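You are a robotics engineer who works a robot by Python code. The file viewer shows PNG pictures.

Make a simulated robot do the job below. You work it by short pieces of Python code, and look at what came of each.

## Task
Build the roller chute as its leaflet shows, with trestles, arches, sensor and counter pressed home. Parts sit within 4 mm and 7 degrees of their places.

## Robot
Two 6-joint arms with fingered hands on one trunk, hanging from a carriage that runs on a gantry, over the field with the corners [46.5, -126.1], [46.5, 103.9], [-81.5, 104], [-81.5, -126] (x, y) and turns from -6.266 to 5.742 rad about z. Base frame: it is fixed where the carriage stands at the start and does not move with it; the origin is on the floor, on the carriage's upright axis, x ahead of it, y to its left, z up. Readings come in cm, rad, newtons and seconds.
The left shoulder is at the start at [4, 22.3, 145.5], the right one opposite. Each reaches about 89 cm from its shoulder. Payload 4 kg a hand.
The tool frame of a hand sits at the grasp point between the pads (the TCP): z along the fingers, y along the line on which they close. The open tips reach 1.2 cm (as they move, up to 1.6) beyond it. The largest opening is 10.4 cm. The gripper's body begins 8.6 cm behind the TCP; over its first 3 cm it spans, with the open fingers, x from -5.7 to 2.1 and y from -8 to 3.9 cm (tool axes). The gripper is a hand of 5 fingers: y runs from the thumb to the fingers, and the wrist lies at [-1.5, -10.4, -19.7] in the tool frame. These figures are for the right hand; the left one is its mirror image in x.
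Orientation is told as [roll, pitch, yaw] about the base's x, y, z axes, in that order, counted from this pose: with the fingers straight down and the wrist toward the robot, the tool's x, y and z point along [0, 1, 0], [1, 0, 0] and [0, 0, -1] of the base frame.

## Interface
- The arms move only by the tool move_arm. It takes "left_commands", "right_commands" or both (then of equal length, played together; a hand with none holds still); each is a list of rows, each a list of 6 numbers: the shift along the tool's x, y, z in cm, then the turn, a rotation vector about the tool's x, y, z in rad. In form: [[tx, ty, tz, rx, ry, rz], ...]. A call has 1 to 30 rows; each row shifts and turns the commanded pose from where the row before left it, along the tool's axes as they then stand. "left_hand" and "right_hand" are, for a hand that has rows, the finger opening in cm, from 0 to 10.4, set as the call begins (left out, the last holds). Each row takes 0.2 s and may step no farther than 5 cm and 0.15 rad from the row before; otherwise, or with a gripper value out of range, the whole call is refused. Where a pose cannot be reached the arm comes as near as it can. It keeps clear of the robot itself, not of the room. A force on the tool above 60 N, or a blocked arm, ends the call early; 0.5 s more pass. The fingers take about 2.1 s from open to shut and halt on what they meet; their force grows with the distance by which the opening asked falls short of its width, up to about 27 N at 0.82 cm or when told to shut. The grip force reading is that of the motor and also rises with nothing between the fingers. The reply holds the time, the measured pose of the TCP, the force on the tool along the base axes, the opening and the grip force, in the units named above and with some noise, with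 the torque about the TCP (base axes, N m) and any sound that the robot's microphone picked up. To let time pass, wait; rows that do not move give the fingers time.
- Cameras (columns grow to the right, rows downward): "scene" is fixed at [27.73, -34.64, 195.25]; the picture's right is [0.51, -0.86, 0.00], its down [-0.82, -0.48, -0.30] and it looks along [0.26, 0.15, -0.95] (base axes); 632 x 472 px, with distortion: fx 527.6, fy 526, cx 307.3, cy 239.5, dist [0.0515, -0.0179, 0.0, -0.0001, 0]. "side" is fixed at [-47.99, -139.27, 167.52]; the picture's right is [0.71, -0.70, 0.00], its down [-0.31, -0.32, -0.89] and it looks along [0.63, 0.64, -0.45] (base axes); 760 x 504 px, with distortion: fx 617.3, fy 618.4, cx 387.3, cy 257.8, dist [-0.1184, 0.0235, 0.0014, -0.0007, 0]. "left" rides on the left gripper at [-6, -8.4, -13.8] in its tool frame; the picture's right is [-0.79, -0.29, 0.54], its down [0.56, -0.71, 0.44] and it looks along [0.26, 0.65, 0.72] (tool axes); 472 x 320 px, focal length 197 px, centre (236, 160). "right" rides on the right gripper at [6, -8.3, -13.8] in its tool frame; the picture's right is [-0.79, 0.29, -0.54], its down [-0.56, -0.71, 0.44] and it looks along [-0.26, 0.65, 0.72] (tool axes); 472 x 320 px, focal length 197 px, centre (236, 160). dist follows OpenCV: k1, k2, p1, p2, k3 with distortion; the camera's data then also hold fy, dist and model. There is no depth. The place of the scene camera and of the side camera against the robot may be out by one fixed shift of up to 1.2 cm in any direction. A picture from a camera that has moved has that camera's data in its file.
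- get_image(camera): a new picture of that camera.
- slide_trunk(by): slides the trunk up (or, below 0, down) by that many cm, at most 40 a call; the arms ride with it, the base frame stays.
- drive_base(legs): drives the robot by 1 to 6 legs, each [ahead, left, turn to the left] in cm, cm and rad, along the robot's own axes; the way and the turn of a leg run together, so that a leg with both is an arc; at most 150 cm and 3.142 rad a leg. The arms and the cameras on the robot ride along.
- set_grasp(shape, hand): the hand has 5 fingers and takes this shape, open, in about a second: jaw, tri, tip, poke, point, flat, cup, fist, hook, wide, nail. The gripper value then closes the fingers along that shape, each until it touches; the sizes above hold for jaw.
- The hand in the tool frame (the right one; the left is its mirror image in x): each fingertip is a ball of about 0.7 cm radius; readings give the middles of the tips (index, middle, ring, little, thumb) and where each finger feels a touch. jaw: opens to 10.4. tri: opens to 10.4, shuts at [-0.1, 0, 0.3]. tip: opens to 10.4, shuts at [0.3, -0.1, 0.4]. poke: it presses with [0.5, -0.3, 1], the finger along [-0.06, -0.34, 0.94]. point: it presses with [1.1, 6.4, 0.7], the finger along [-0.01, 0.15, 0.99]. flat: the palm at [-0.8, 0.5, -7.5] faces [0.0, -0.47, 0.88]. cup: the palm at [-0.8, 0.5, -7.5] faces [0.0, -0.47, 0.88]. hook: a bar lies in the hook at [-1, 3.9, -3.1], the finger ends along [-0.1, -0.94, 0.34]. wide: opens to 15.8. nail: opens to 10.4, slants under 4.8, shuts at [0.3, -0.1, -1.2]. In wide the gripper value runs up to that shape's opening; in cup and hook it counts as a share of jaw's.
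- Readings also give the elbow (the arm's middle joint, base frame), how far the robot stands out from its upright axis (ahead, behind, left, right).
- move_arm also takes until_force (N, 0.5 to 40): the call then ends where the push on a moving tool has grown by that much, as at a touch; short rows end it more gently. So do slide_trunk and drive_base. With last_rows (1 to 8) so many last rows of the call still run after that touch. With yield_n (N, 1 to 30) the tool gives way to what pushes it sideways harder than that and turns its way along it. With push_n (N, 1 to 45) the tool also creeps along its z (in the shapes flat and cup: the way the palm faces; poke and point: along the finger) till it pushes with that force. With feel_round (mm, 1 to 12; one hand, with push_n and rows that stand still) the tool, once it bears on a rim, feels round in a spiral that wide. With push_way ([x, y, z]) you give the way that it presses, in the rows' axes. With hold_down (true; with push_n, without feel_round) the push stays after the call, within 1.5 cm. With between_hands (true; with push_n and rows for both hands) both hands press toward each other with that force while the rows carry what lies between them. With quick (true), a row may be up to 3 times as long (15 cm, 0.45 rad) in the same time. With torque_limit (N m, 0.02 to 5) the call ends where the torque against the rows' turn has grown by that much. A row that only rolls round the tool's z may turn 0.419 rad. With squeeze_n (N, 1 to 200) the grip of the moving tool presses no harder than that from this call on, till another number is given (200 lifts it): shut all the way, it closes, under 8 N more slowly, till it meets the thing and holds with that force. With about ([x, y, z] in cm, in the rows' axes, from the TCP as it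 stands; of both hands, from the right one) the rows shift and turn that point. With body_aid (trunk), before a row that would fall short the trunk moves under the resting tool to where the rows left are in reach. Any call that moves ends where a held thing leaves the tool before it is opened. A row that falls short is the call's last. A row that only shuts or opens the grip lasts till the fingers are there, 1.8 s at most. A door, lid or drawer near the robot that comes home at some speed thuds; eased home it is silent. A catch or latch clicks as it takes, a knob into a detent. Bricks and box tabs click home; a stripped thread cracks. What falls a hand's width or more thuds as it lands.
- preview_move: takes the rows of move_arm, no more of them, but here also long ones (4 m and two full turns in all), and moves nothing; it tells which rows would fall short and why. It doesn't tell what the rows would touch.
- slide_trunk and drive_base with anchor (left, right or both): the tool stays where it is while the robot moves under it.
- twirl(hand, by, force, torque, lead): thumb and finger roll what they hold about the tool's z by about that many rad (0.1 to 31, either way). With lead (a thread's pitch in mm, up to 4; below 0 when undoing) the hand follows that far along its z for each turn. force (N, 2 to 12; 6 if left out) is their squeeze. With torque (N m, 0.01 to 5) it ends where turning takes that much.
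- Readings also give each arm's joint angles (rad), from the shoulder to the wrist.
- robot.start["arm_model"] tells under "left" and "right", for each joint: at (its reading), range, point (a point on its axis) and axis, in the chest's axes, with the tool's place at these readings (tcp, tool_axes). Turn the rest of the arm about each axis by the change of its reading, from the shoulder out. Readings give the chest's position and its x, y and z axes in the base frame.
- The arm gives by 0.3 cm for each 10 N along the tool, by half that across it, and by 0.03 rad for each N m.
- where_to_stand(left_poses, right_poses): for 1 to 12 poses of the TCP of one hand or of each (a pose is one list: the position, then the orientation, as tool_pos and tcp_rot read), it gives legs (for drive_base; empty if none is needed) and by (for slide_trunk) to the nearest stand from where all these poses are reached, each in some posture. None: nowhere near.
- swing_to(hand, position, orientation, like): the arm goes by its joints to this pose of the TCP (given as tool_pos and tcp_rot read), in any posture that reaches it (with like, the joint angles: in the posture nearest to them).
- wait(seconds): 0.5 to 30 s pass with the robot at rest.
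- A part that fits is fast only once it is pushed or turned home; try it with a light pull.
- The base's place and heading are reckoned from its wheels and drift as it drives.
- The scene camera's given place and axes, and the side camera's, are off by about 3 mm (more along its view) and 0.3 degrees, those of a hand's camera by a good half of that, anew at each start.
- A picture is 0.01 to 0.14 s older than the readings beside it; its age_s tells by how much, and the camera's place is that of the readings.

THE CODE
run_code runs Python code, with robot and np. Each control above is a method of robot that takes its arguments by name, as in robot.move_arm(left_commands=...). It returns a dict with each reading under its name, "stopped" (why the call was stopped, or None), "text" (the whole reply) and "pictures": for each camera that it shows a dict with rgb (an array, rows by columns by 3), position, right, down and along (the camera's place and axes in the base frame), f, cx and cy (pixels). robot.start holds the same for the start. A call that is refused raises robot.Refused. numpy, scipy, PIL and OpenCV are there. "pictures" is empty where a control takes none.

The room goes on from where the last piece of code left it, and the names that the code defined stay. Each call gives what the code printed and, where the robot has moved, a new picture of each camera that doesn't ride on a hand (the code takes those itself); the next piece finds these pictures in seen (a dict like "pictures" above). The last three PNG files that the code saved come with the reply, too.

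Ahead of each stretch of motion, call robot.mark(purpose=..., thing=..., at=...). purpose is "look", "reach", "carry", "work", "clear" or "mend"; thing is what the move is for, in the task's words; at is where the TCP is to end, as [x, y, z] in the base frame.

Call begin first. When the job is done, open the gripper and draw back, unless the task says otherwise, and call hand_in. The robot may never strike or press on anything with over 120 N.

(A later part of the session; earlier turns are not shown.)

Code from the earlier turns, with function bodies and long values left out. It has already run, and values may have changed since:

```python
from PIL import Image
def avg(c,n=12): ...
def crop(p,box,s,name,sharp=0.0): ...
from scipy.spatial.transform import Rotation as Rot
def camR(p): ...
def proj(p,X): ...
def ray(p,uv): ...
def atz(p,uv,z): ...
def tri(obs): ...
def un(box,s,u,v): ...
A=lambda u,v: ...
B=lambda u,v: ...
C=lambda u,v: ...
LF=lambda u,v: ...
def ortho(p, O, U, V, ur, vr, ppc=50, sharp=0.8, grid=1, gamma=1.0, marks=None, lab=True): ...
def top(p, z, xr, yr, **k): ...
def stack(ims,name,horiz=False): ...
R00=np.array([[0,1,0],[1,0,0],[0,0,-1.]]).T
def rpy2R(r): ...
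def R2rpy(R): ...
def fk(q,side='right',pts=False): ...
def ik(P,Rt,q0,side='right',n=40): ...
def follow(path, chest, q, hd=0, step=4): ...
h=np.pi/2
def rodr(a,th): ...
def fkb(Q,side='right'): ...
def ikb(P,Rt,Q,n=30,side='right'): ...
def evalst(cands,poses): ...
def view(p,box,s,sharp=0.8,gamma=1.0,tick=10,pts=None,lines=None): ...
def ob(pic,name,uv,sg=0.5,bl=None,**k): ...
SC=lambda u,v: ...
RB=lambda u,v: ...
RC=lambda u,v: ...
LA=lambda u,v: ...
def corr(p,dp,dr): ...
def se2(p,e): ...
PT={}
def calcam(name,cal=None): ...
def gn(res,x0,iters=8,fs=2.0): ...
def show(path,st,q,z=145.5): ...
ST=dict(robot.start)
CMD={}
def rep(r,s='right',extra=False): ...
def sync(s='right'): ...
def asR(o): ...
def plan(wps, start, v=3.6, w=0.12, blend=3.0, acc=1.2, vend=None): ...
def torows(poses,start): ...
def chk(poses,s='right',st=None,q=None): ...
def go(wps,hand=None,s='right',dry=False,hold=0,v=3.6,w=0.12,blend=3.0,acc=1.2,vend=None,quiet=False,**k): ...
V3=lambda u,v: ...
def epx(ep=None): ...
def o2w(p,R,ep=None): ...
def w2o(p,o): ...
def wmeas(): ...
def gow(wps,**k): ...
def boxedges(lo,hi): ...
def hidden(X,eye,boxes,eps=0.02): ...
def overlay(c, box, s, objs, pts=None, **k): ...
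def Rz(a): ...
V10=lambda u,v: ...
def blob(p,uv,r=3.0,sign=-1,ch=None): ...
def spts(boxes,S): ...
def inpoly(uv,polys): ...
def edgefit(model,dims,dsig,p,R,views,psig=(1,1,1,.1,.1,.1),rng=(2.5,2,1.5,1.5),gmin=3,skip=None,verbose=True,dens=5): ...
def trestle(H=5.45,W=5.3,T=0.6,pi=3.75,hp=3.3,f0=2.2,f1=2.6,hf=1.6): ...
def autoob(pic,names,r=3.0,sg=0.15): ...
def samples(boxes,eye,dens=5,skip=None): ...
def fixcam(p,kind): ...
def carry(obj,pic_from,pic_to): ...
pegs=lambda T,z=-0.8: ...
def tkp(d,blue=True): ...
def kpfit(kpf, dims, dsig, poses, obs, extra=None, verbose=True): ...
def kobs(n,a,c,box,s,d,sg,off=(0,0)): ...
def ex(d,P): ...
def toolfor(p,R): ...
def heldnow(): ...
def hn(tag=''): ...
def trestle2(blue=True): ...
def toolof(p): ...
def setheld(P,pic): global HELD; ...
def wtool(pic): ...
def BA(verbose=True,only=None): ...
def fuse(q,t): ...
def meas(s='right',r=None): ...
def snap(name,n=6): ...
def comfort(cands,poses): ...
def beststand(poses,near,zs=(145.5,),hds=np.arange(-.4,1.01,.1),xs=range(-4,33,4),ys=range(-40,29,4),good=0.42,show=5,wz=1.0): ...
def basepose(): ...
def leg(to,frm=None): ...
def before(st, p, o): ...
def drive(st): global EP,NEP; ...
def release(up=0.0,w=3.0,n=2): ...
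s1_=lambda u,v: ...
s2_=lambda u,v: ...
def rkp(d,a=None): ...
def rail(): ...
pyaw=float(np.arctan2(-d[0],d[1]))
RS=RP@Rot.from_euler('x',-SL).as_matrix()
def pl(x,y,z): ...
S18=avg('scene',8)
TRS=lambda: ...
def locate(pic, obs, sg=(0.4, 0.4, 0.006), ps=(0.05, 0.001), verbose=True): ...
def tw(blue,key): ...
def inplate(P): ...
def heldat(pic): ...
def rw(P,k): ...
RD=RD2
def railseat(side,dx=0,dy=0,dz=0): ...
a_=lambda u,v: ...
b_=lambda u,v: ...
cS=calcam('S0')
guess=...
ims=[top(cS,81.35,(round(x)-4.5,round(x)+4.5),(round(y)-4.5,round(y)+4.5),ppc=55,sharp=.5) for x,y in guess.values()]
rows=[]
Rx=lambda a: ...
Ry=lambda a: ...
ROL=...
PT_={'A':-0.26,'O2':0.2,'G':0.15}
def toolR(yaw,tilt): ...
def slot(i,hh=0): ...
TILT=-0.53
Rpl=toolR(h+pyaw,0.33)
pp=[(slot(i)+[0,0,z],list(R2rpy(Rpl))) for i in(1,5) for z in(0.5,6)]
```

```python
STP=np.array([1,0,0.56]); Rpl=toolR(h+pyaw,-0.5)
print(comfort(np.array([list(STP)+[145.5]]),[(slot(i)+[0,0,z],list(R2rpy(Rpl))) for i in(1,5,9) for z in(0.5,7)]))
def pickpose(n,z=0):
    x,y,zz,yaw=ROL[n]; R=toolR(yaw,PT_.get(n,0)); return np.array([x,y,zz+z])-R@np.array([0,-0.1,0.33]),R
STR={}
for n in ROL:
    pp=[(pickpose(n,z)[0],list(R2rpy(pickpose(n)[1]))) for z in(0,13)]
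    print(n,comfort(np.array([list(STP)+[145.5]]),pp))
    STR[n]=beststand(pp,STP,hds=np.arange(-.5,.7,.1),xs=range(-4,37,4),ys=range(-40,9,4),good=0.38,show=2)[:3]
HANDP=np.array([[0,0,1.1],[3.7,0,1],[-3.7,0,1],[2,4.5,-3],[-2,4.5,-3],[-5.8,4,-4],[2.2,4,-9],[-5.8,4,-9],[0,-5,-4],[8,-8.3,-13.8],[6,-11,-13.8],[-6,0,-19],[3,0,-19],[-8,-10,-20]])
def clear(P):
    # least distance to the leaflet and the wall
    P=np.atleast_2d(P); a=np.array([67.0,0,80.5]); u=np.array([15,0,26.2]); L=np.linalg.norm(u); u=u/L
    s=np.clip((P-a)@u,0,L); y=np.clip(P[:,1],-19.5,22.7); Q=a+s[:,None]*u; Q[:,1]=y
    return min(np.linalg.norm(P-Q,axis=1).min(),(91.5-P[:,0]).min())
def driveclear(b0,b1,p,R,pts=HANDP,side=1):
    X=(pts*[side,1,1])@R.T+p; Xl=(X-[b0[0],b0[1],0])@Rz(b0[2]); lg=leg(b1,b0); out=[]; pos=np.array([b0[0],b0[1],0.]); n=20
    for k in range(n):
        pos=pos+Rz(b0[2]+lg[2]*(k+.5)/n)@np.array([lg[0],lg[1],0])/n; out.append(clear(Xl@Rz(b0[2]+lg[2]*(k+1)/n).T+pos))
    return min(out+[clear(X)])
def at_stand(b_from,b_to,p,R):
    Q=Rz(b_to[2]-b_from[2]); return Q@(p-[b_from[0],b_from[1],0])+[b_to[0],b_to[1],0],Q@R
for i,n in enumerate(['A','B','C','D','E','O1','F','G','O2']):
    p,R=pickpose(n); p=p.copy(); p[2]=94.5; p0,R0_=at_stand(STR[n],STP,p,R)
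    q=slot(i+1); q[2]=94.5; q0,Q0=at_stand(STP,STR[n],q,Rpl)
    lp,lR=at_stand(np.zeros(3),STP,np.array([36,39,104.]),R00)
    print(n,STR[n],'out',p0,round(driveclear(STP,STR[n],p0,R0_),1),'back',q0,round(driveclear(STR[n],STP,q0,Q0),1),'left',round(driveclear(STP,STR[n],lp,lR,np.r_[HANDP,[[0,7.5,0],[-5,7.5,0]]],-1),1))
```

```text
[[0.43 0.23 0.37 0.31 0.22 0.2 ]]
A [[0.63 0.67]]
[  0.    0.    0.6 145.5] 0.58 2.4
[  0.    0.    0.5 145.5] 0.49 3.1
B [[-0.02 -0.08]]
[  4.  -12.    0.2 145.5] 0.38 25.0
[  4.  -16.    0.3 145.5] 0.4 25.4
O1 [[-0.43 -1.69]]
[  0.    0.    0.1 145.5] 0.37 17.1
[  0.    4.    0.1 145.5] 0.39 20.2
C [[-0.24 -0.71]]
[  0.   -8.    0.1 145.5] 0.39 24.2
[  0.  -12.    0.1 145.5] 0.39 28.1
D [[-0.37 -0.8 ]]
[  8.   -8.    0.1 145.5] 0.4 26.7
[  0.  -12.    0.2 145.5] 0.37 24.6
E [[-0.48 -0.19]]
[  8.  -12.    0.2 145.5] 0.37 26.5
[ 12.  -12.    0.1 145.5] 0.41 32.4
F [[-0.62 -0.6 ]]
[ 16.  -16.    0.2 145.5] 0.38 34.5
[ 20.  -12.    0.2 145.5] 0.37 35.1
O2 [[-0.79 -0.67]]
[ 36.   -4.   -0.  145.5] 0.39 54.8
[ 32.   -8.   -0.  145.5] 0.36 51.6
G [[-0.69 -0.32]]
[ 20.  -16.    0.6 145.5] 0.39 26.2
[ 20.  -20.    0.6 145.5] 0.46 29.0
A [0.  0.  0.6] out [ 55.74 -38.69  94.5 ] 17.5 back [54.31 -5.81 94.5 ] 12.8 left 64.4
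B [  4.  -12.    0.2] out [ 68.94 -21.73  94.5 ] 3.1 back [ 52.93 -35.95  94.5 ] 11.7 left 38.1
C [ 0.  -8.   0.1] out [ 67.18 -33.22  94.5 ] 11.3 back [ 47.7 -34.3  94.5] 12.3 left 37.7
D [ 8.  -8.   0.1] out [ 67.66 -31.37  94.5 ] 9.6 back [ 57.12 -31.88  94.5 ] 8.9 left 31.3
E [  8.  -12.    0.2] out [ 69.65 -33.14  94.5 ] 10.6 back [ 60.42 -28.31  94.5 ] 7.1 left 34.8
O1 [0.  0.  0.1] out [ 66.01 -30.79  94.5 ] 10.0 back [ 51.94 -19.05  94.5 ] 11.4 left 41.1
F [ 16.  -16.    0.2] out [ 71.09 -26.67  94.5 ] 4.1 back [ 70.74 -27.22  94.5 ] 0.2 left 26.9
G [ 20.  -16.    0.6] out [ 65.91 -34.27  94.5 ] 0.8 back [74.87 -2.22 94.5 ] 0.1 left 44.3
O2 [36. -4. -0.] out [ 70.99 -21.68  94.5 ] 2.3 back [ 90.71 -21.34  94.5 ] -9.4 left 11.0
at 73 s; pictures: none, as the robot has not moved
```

```python
PTS=np.r_[HANDP]
def carrypose(b0,b1,p1,R1,need=5.0):
    # pose at stand b0 (odometry frame) that the drive to b1 takes to p1, drawn in until the drive is clear
    for k in range(0,30):
        q=np.array(p1)-Rz(b1[2])@np.array([k,0,0.]); p0,R0_=at_stand(b1,b0,q,R1)
        if driveclear(b0,b1,p0,R0_)>=need: return p0,R0_
    raise RuntimeError('no carry pose')
ROL['A']=(55.95,-36.66,81.45,h+0.043)
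robot.mark(purpose='clear',thing='rail',at=[52.8,3.2,94])
release(0.0,2.9,2)
p,R=meas(); b=basepose()
tp,tR=pickpose('A'); tp=tp.copy(); tp[2]=94.5
cp,cR=carrypose(b,STP,*w2o(tp,tR)); print(cp,R2rpy(cR))
robot.mark(purpose='reach',thing='silver roller',at=list(pickpose('A')[0]))
poses=plan([(p+[0,0,8],R),(cp,cR)],CMD['right'],4.0,0.13,4); rows=torows(poses,CMD['right']); Q,e=chk(poses); print(e,Q.min(0),Q.max(0))
lt=at_stand(np.zeros(3),b,np.array([36,39,104.]),R00); sync('left'); n=len(rows); s=np.linspace(0,1,n+1)[1:]; s=s*s*(3-2*s)
lrows=torows([(CMD['left'][0]+(lt[0]-CMD['left'][0])*k,CMD['left'][1]) for k in s],CMD['left'])
print(n,robot.preview_move(right_commands=rows,left_commands=lrows)['text'])
assert e<0.5
r=robot.move_arm(right_commands=rows,left_commands=lrows); rep(r); print(r['left_tool_pos']); CMD['right']=poses[-1]
drive(STP)
tp,tR=pickpose('A',6.0)
gow([(tp,tR)],v=3.0,acc=1.2,vend=0.6,hold=2)
c30=snap('R30'); S30=avg('scene',10); D30=avg('side',10); cS30=fixcam(S30,'scene'); cD30=fixcam(D30,'side')
view(c30,(100,100,400,320),5,gamma=.8).save('a.png')
overlay(cS30,(160,145,295,255),9,[(rail(),)+railseat(-1),(rail(),)+railseat(1)],gamma=.9).save('b.png')
```

```text
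t 74.9 stop None pos [52.69, 3.09, 87.2] rot [-0.094, -0.016, 0.031] F [0.6, -0.3, -0.2] T [0.02, -0.02, 0.01] w 3.08 g 0.2 q [-0.28  0.05  1.71 -0.37 -0.88  0.57]
    right_mean force [0.89, 0.42, 0.58]
    right joints allow a turn about the tool's z of [2.443, -2.793]
[ 53.92 -24.42  94.5 ] [-0.    0.26  1.49]
0.00040300062114324083 [-0.7   0.05  1.52 -0.36 -1.12 -1.35] [-0.28  1.31  2.03  1.71 -0.54  0.55]
16 every row is in reach
left fingertips at the last pose, as now bent (base frame): [[25.5, 70.4, 103.7], [24.7, 72.3, 103.6], [23.8, 74.2, 104.0], [22.4, 76.2, 105.8], [14.4, 66.3, 103.8]]
right fingertips at the last pose, as now bent (base frame): [[53.6, -22.3, 93.4], [55.3, -22.5, 93.3], [56.7, -23.9, 99.9], [58.3, -24.2, 100.5], [53.9, -26.7, 94.6]]
t 78.5 stop None pos [54.07, -24.39, 94.16] rot [0.0, 0.254, 1.493] F [-0.6, -0.2, -0.5] T [0.04, 0.04, 0.0] w 3.09 g 0.0 q [-0.49  1.24  1.51  1.71 -0.93 -1.36]
    right joints allow a turn about the tool's z of [0.349, -1.222]
[19.7, 68.88, 103.99]
t 80.2 stop None pos [55.82, -36.4, 94.26] rot [0.001, 0.256, 1.608] F [-0.8, 0.8, -0.6] T [0.02, 0.04, 0.03] w 3.09 g 0.1 q [-0.5   1.24  1.51  1.72 -0.93 -1.36]
base [ 1.04 -0.1   0.56]
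t 81.7 stop None pos [55.86, -36.64, 87.71] rot [0.001, 0.26, 1.607] F [0.0, -0.4, -0.5] T [0.0, 0.0, 0.0] w 3.09 g 0.0 q [-0.26  0.95  1.29  1.46 -1.09 -1.48]
    right_mean force [-0.34, -0.45, 0.01]
    right joints allow a turn about the tool's z of [4.189, -1.571]
   err mm [ 0.55 -1.   -0.1 ] mrad [ 4.4  -0.15 -2.72]
at 82 s; pictures: scene, side, a.png, b.png
```

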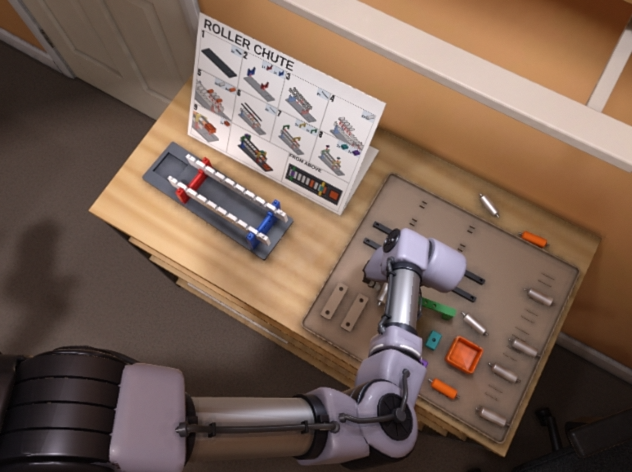

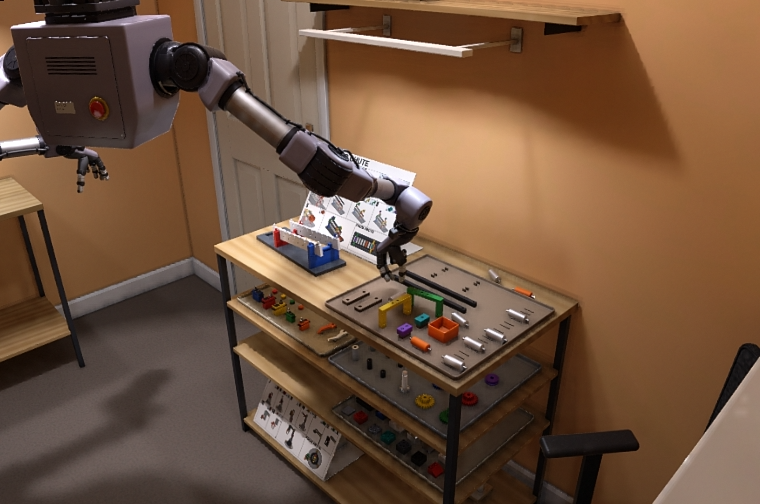

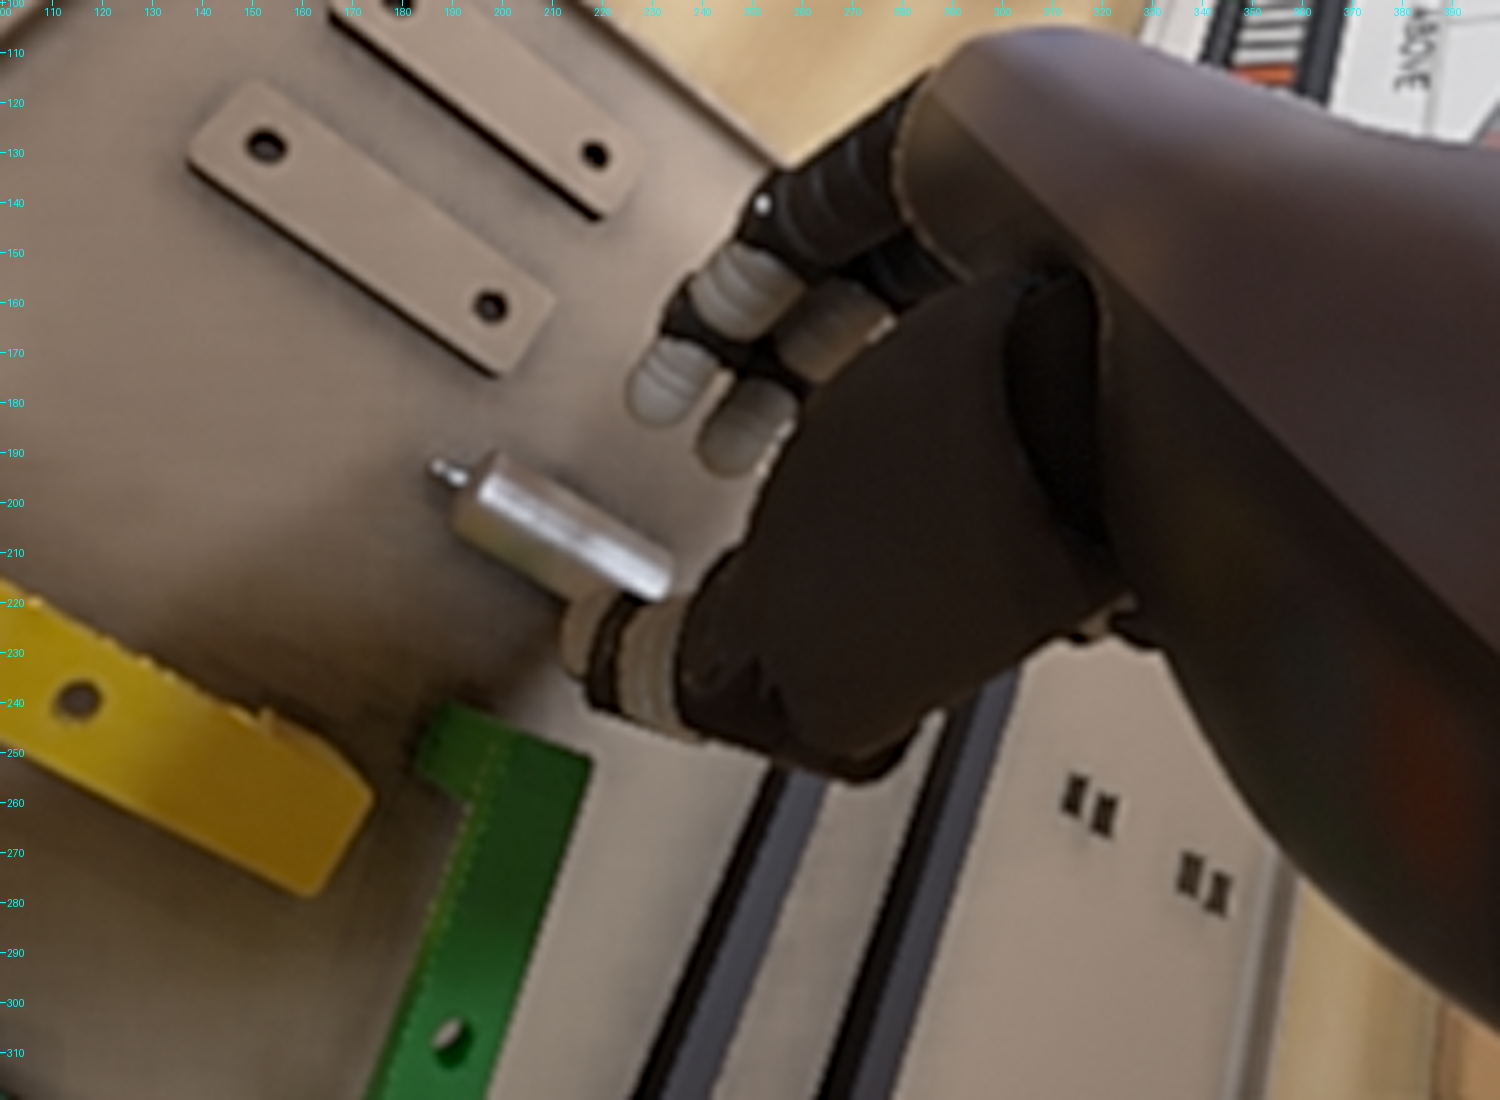

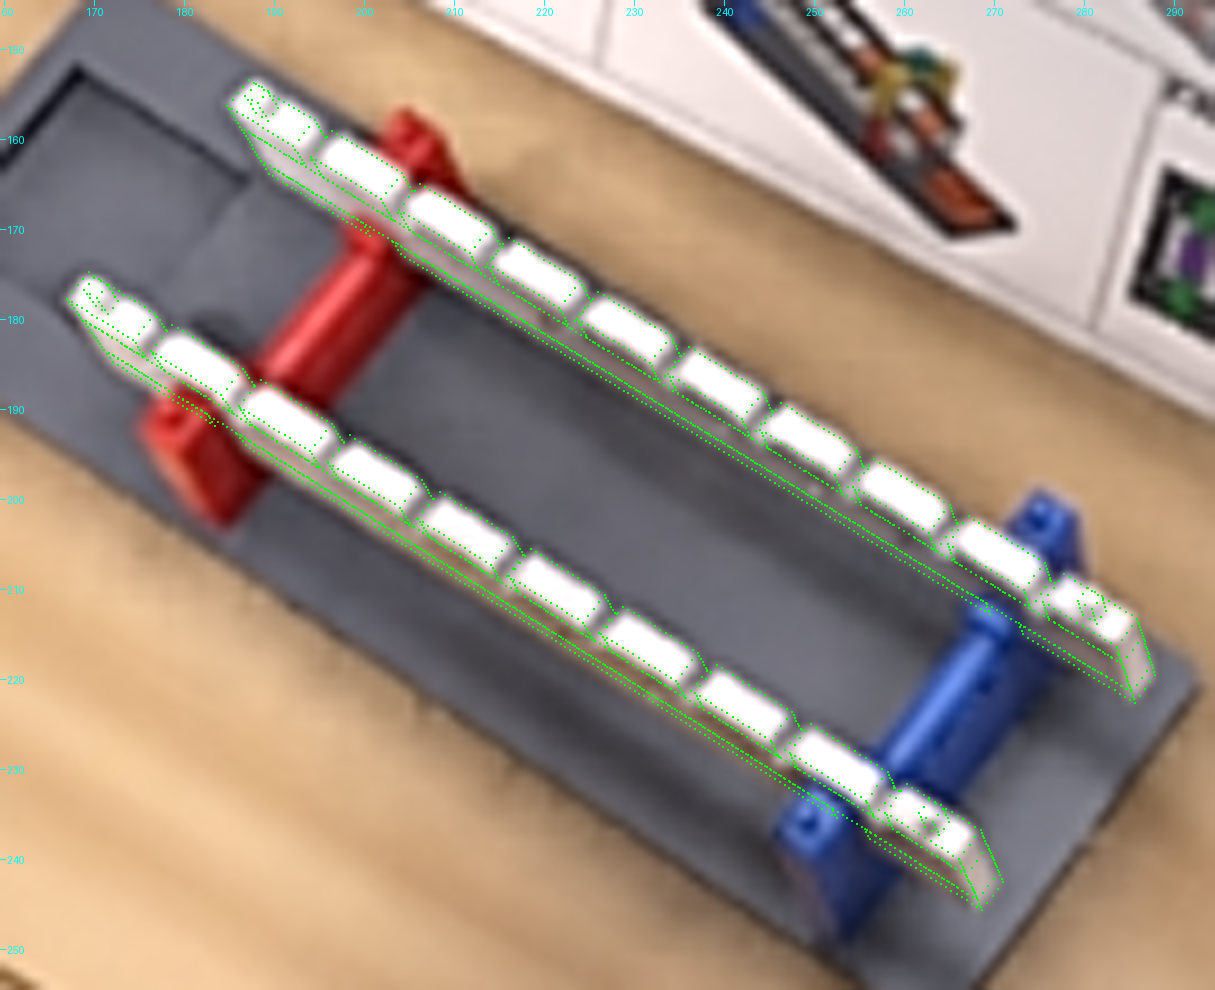

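```python
RR=dict(r=1.02,l=2.5,pr=0.25,pl=3.55)
def rollerlines(c,p,a,col=(0,255,0)):
    a=np.array(a,float); a/=np.linalg.norm(a); v=np.array(c['position'])-p; v=v-(v@a)*a; D=np.linalg.norm(v); v/=D; u=np.cross(a,v); t=np.linspace(0,2*np.pi,37)[:,None]; L=[]
    for r,s0,s1 in[(RR['r'],-RR['l'],RR['l']),(RR['pr'],RR['l'],RR['pl']),(RR['pr'],-RR['pl'],-RR['l'])]:
        for s in(s0,s1): L.append((p+s*a+r*(np.cos(t)*u+np.sin(t)*v),col))
        k=r/D
        for sg in(1,-1):
            o=r*(sg*np.sqrt(1-k*k)*u+k*v); L.append((np.array([p+s0*a+o,p+s1*a+o]),col))
    return L
def axis(yaw): return rpy2R([0,0,yaw])[:,0]
cS12=fixcam(S18,'scene')
for n,g in [('rn',(45.95,-33.0)),('rf',(51.95,-33.03))]:
    PT[n]=atz(cS12,blob(cS12,proj(cS12,[g[0],g[1],PT['kn'][2]])[0],2.6),PT['kn'][2]); print(PT[n])
a_=lambda u,v: un((100,100),5,u,v)
fx=[(PT['kf'],blob(c30,a_(595,155),4.5),.25),(PT['rn'],blob(c30,a_(267,146),5.5),.3),(PT['rf'],blob(c30,a_(490,307),5),.3),(PT['y2'],a_(78,700),.4),(PT['g1'],a_(455,1043),.4)]
c30=locate('R30',fx)
view(c30,(175,180,245,230),16,gamma=.7,lines=rollerlines(c30,np.array([56.25,-36.65,81.37]),axis(h+.043))).save('a.png')
print('arch corners',atz(c30,a_(592,760),85.97),atz(c30,a_(510,725),85.97),atz(c30,a_(374,797),85.97),atz(c30,a_(312,898),85.97))
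```

```text
[ 46.03 -33.06  81.06]
[ 52.08 -33.05  81.06]
ep [0.0281, -0.0458, -0.0024] pic [-0.5  0.2  1.2  0.8  0.3  0.2] res (-0.1,0.4) (0.1,0.5) (-0.1,0.1) (-0.7,-1.4) (0.7,-0.2)
arch corners [ 57.4  -40.58  85.97] [ 55.79 -40.76  85.97] [ 54.39 -42.61  85.97] [ 54.35 -44.13  85.97]
at 82 s; pictures: a.png
```

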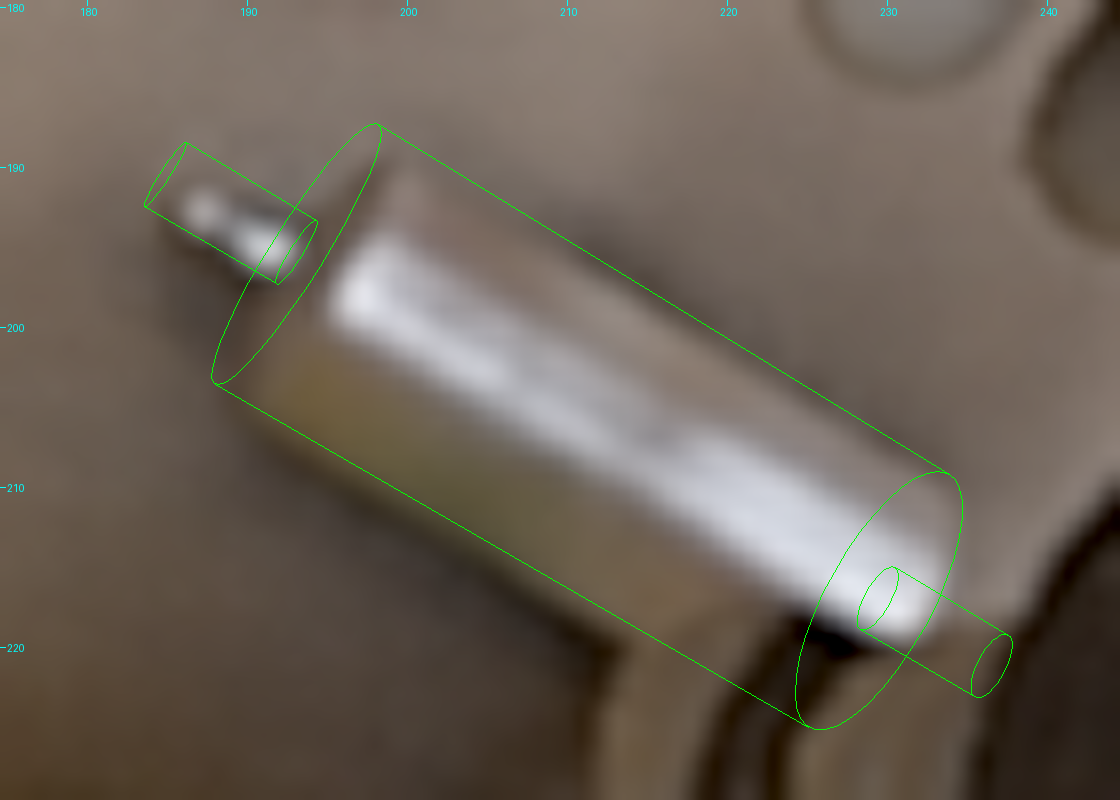

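```python
import inspect
print(ROL, PT_, STR)
print(wmeas())
```

```text
{'A': (55.95, -36.66, 81.45, 1.6137963267948965), 'B': (59.83, -56.25, 81.37, -0.225), 'O1': (44.48, -56.45, 81.37, -0.02), 'C': (44.45, -67.15, 81.37, 0.045), 'D': (53.7, -65.7, 81.37, -0.015), 'E': (60.47, -67.2, 81.37, 0.0), 'F': (72.1, -65.65, 81.37, 0.015), 'O2': (83.75, -59.55, 81.17, 0.08), 'G': (86.18, -47.63, 81.17, -0.46)} {'A': -0.26, 'O2': 0.2, 'G': 0.15} {'A': array([0. , 0. , 0.6]), 'B': array([  4. , -12. ,   0.2]), 'O1': array([0. , 0. , 0.1]), 'C': array([ 0. , -8. ,  0.1]), 'D': array([ 8. , -8. ,  0.1]), 'E': array([  8. , -12. ,   0.2]), 'F': array([ 16. , -16. ,   0.2]), 'O2': array([36., -4., -0.]), 'G': array([ 20. , -16. ,   0.6])}
(array([ 55.74, -36.64,  87.73]), array([[-1.  , -0.03,  0.01],
       [-0.04,  0.97, -0.25],
       [-0.  , -0.25, -0.97]]))
at 82 s; pictures: none, as the robot has not moved
```

```python
c=calcam('R30')
from PIL import Image
Image.fromarray(np.clip(c['rgb'],0,255).astype(np.uint8)).resize((1416,960),Image.BICUBIC).save('a.png')
sc=fixcam(avg('scene',4),'scene')
Image.fromarray(np.clip(sc['rgb'],0,255).astype(np.uint8)).resize((1264,944),Image.BICUBIC).save('b.png')
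print(Rpl, RR, RD)
```

```text
[[-1.    0.06 -0.03]
 [ 0.07  0.88 -0.48]
 [ 0.   -0.48 -0.88]] {'r': 1.02, 'l': 2.5, 'pr': 0.25, 'pl': 3.55} {'L': np.float64(13.675691432284973), 'T': np.float64(0.4272369091310305), 'H': np.float64(3.4817667027588395), 'P': np.float64(2.8133950785074675), 'py': np.float64(12.731414490654737), 'ph': np.float64(0.8558680618261385), 'ny': np.float64(9.80961355697756), 'nw': 0.55, 'nh': np.float64(0.68129069697241), 'sd': np.float64(1.0592674437202627)}
at 82 s; pictures: a.png, b.png
```

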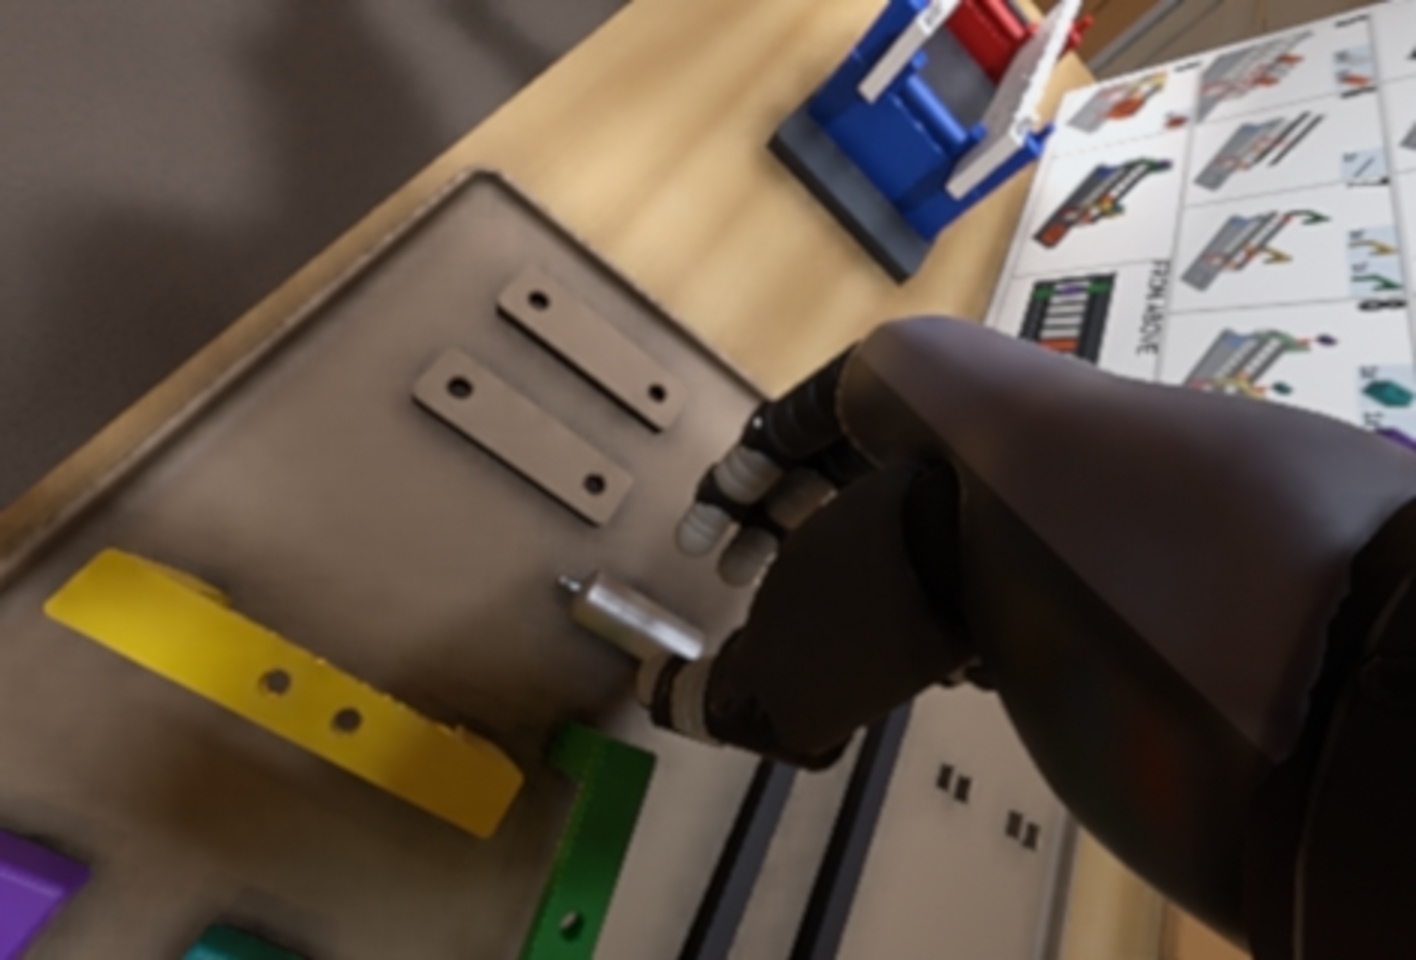

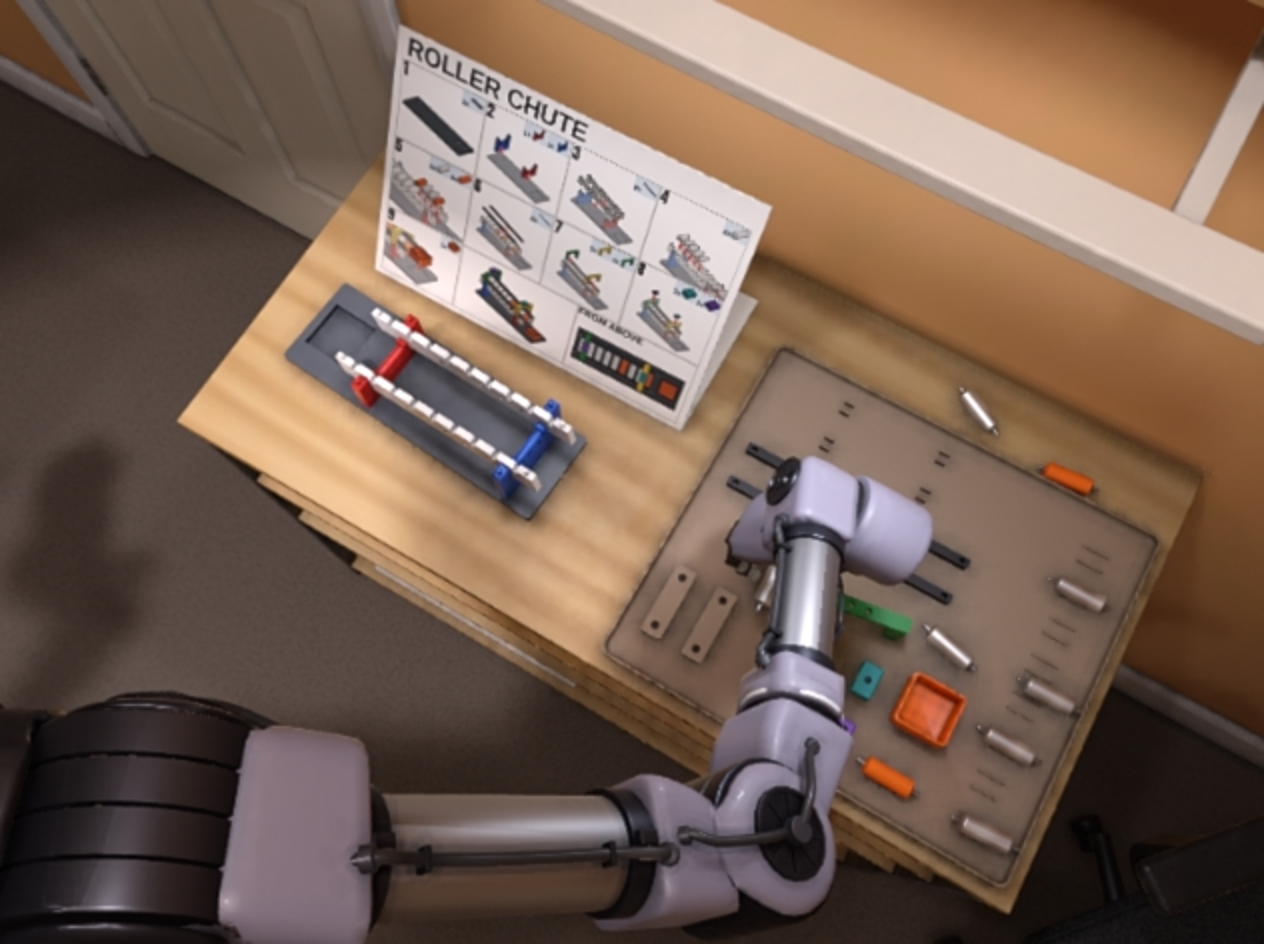

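```python
print({k:v for k,v in ST.items() if k.startswith('right')})
tk=[k for k in ST if 'tip' in k and k.startswith('right')]; print(tk)
tp,tR=meas()
T=np.array(ST[tk[0]]); print(T, (T-tp)@tR)
p,R=pickpose('A'); print(p, ((T-tp)@tR)@R.T+p)
```

```text
{'right_tool_pos': [55.86, -36.64, 87.71], 'right_tcp_rot': [0.001, 0.26, 1.607], 'right_contact_force': [0.0, -0.4, -0.5], 'right_torque': [0.0, 0.0, 0.0], 'right_width': 3.09, 'right_finger_force': 0.0, 'right_shape': 'tri', 'right_fingertips': [[0.73, 2.19, 0.31], [-1.01, 2.17, 0.32], [-2.6, -0.7, -5.66], [-4.19, -1.08, -6.18], [-0.02, -2.33, 0.29]], 'right_joint angles': [-0.257, 0.955, 0.0, 1.29, 1.459, -1.091, -1.482], 'right_elbow': [29.38, -41.94, 125.46], "right joints allow a turn about the tool's z of": [4.189, -1.571], 'right_mean force': [-0.34, -0.45, 0.01], 'right_touch': [[0.58, 0.2, 0.25], [-1.05, 0.11, 0.25], None, None, [-0.02, -0.58, 0.3]]}
['right_fingertips']
[[ 0.73  2.19  0.31]
 [-1.01  2.17  0.32]
 [-2.6  -0.7  -5.66]
 [-4.19 -1.08 -6.18]
 [-0.02 -2.33  0.29]] [[53.57 61.6  74.24]
 [55.31 61.64 74.22]
 [57.01 60.44 80.72]
 [58.61 60.26 81.3 ]
 [54.49 57.26 75.4 ]]
[ 55.94 -36.48  81.74] [[  0.68   1.63  -5.84]
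 [ -1.06   1.6   -5.83]
 [ -2.63  -1.31 -11.8 ]
 [ -4.22  -1.7  -12.32]
 [ -0.04  -2.9   -5.84]]
at 82 s; pictures: none, as the robot has not moved
```

```python
CMD['right']=w2o(*wtool('R30'))
PT_['A']=-0.2; ROL['A']=(56.0,-36.66,81.58,ROL['A'][3])
p,R=pickpose('A')
robot.mark(purpose='reach',thing='silver roller',at=[float(x) for x in w2o(p,R)[0]])
r=gow([(p,R)],hand=2.75,v=2.0,acc=0.8,vend=0.4)
print(r['right_touch'])
r=robot.move_arm(right_commands=[[0]*6],right_hand=0.0,squeeze_n=8); rep(r); print(r['right_touch'],r['right_fingertips'])
c=snap('A1')
RA=np.array([56.25,-36.65,81.37])
view(c,(120,130,330,290),6,gamma=0.7,lines=rollerlines(c,RA,axis(ROL['A'][3]))).save('a.png')
print(wtool('A1'))
```

```text
t 83.2 stop None pos [55.98, -36.46, 81.87] rot [0.0, 0.206, 1.622] F [0.1, 0.0, 0.1] T [-0.02, 0.04, 0.01] w 2.93 g 0.1 q [-0.01  0.79  0.91  1.39 -1.16 -1.77]
    right joints allow a turn about the tool's z of [4.014, -0.349]
   err mm [-0.28 -0.    0.79] mrad [-1.87  0.9   4.76]
Traceback (most recent call last):
  File "code68", line 6, in <module>
    print(r['right_touch'])
          ~^^^^^^^^^^^^^^^
KeyError: 'right_touch'
at 83 s; pictures: scene, side
```

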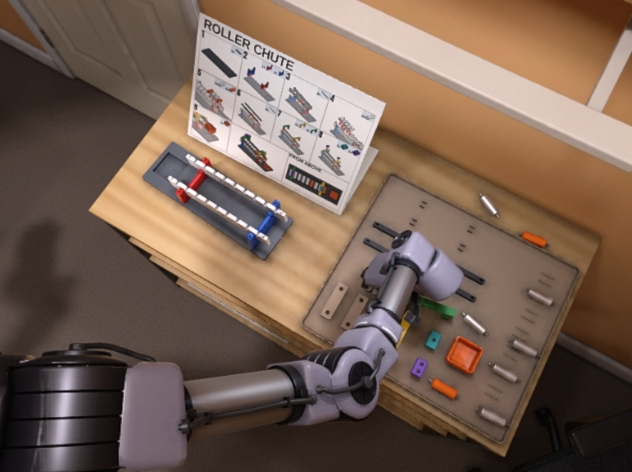

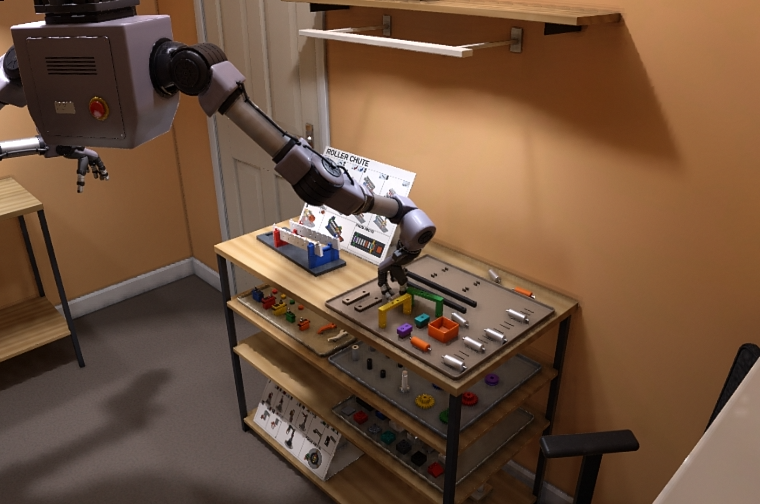

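```python
r=robot.move_arm(right_commands=[[0]*6],right_hand=0.0,squeeze_n=8); rep(r); print(r.get('right_touch'),r['right_fingertips'])
c=snap('A1')
RA=np.array([56.25,-36.65,81.37])
view(c,(120,130,330,290),6,gamma=0.7,lines=rollerlines(c,RA,axis(ROL['A'][3]))).save('a.png')
print(wtool('A1'))
```

```text
t 84.3 stop None pos [55.95, -36.49, 81.88] rot [0.0, 0.206, 1.622] F [0.1, 0.5, 0.1] T [-0.01, 0.0, 0.0] w 1.54 g 8.4 q [-0.01  0.79  0.91  1.39 -1.16 -1.77]
    right_mean force [-0.2, -0.09, 0.12]
    right_touch [[0.72, 0.84, 0.5], [-1.05, 0.69, 0.49], None, None, [0.02, -1.02, 0.38]]
    right joints allow a turn about the tool's z of [4.014, -0.349]
[[0.72, 0.84, 0.5], [-1.05, 0.69, 0.49], None, None, [0.02, -1.02, 0.38]] [[0.65, 1.51, 0.45], [-0.95, 1.33, 0.36], [-2.6, -0.7, -5.66], [-4.19, -1.08, -6.18], [-0.03, -1.83, 0.26]]
(array([ 55.94, -36.52,  81.97]), array([[-1.  , -0.05,  0.01],
       [-0.05,  0.98, -0.2 ],
       [ 0.  , -0.2 , -0.98]]))
at 84 s; pictures: scene, side, a.png
```

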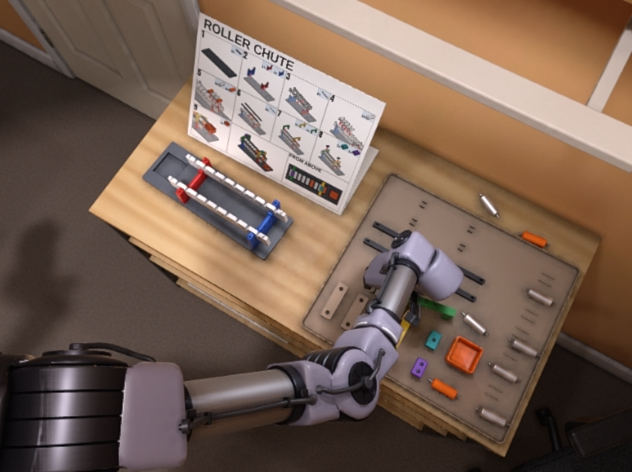

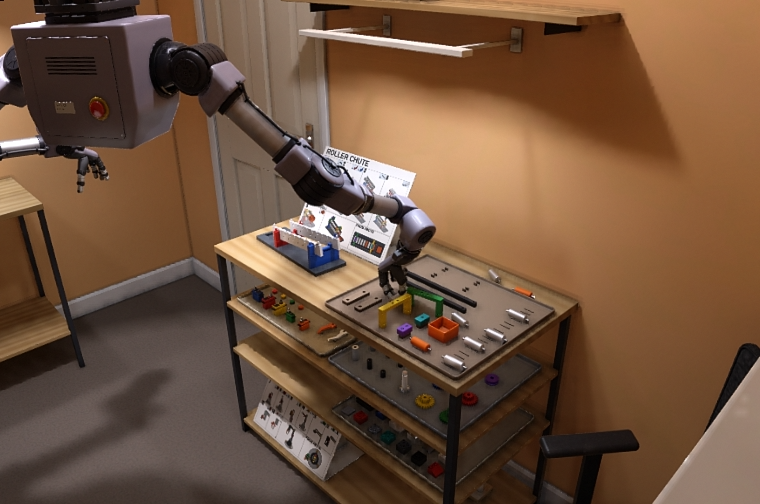

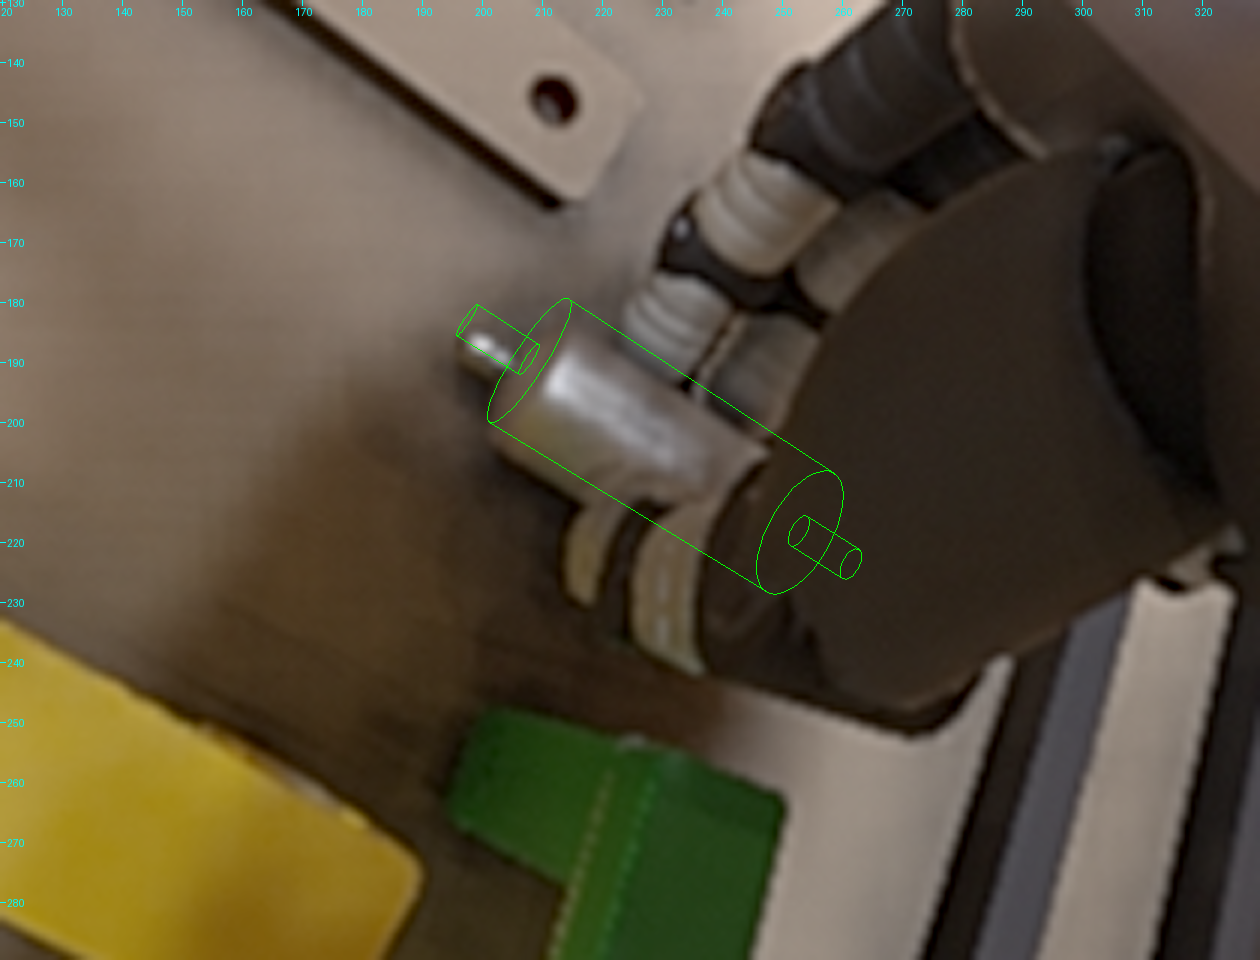

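```python
def tcam(pic):
    # the hand camera in the tool's own frame
    c=dict(calcam(pic)); tp,tR=wtool(pic)
    c['position']=tR.T@(np.array(c['position'])-tp)
    for k in('right','down','along'): c[k]=tR.T@np.array(c[k])
    return c
def touchaxis(st,r):
    T=st['right_touch']; B=st['right_fingertips']; out=[]
    for i in(0,1,4):
        if T[i] is None: continue
        t=np.array(T[i]); n=t-np.array(B[i]); n[0]*=0.; n/=np.linalg.norm(n); out.append(t+r*n)
    return np.array(out)
RR['r']=0.9
print(touchaxis(ST,0.9))
ct=tcam('A1')
a=np.array([1,0.065,0.]); pc=np.array([-0.3,-0.14,0.58])
stack([view(ct,(185,170,260,230),14,gamma=0.7,lines=rollerlines(ct,pc,a)),view(ct,(185,170,260,230),14,gamma=0.7)],'a.png')
```

```text
[[ 0.72 -0.06  0.57]
 [-1.05 -0.19  0.67]
 [ 0.02 -0.13  0.51]]
at 84 s; pictures: a.png
```

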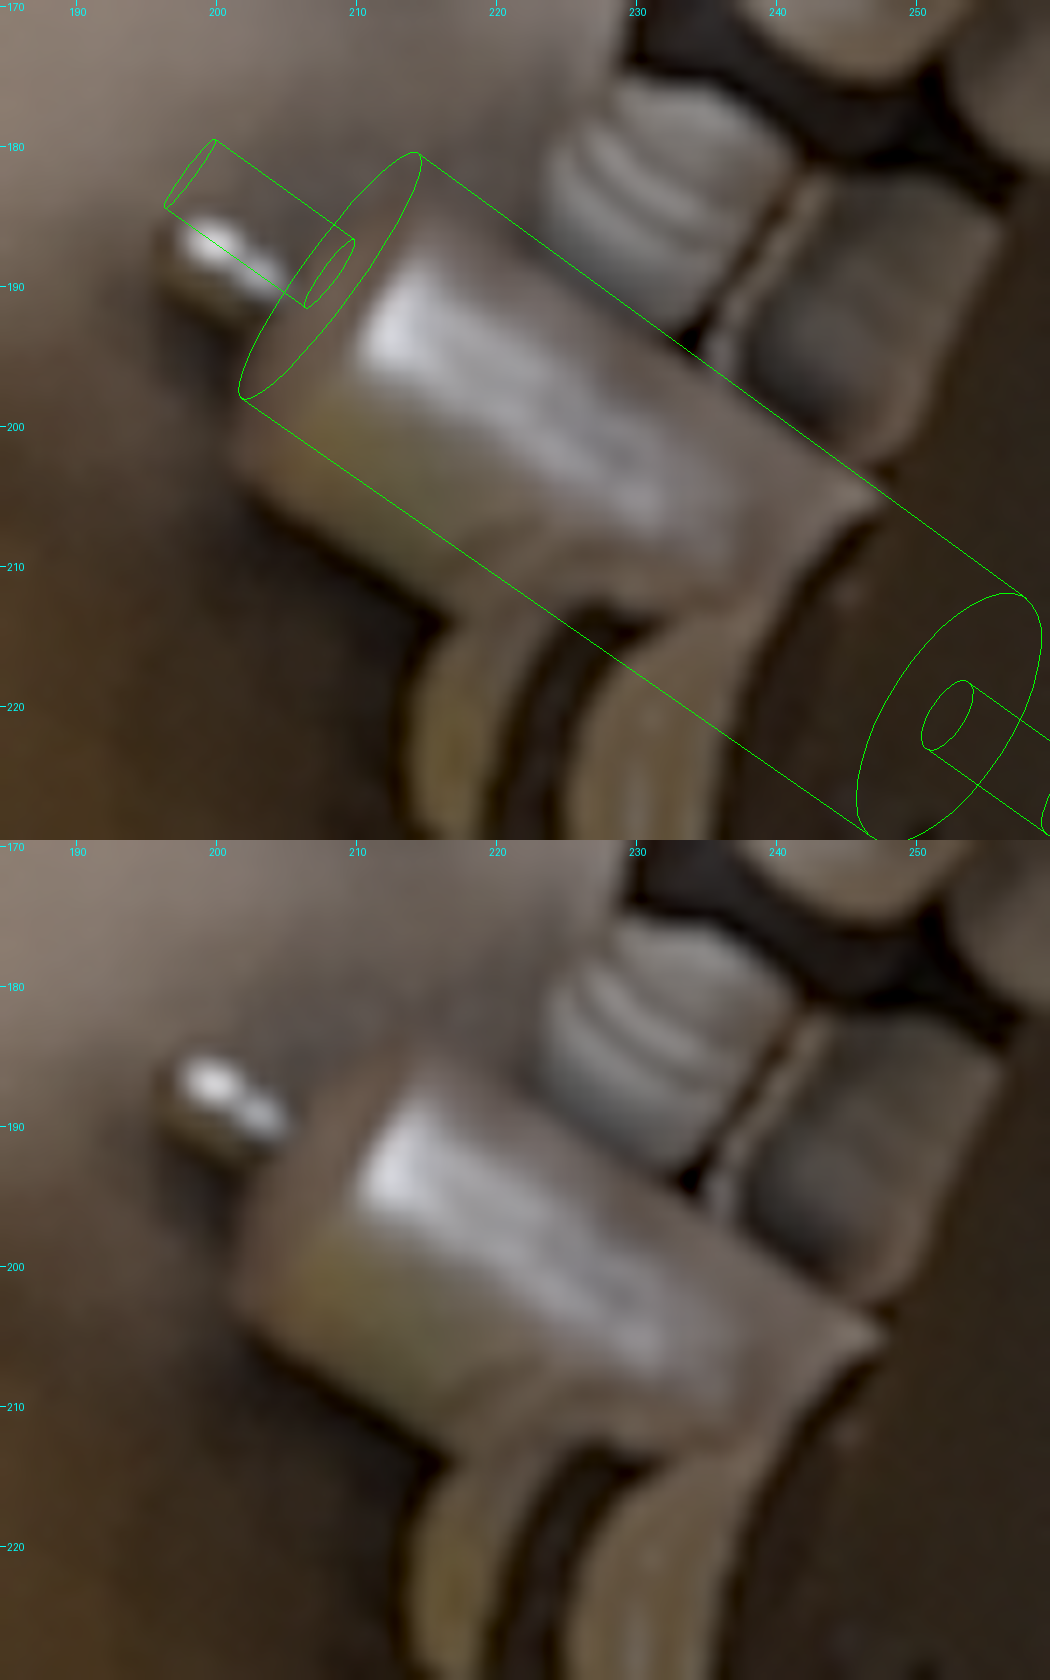

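```python
def ray(c,uv):
    d=np.array([(uv[0]-c['cx'])/c['f'],(uv[1]-c['cy'])/c['f'],1.])@camR(c); return d/np.linalg.norm(d)
def silpts(c,p,a,r,s):
    v=np.array(c['position'])-p; v=v-(v@a)*a; D=np.linalg.norm(v); v/=D; u=np.cross(a,v); k=r/D
    Q=np.array([p+s*a+r*(sg*np.sqrt(1-k*k)*u+k*v) for sg in(1,-1)]); uv=proj(c,Q); return uv[np.argsort(uv[:,1])]
def rollfit(ct,tip=None,etop=None,ebot=None,sil=(),x0=(-0.3,-0.2,0.55,0,0),sg=(.4,.15,.12,.06,.04),fitr=False):
    x0=np.r_[x0,RR['r'],RR['pl']]; s=np.r_[sg,(.1,.2) if fitr else (1e-4,1e-4)]; E=np.array(ct['position'])
    def un_(x):
        v=x0+x*s; a=np.array([1,v[3],v[4]]); return v[:3],a/np.linalg.norm(a),v[5],v[6]
    def res(x):
        p,a,r,pl_=un_(x); o=[x]
        if tip is not None: o.append((proj(ct,p+pl_*a)[0]-tip)/0.6)
        e=silpts(ct,p,a,r,RR['l'])
        if etop is not None: o.append((e[0]-etop)/0.9)
        if ebot is not None: o.append((e[1]-ebot)/0.9)
        for uv in sil:
            n=np.cross(ray(ct,uv),a); n/=np.linalg.norm(n); o.append([(abs((p-E)@n)-r)/0.05])
        return np.concatenate(o)
    r=gn(res,np.zeros(7)); p,a,rr,pl_=un_(r.x); print('centre',p,'axis',np.round(a,3),'r',round(rr,3),'pl',round(pl_,2),'res',np.round(res(r.x)[7:],1)); return p,a,rr,pl_
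p,a,rr,pl_=rollfit(ct,(197.7,187),(214.5,184),(201.5,203),[(233,194.3),(247,203),(222,188.3),(203,204.5),(216,213)],fitr=True)
RR['r']=rr; RR['pl']=pl_
stack([view(ct,(185,170,260,230),14,gamma=0.7,lines=rollerlines(ct,p,a))],'a.png')
tp,tR=wtool('A1'); print('world',tp+tR@p,tR@a)
```

```text
centre [-0.45 -0.28  0.56] axis [ 1.   -0.01  0.01] r 1.0 pl 3.52 res [-0.1  0.2 -0.2 -1.   0.2  1.   0.6  0.6 -0.6 -0.2  1.2]
world [ 56.41 -36.89  81.47] [-1.   -0.06 -0.  ]
at 84 s; pictures: a.png
```

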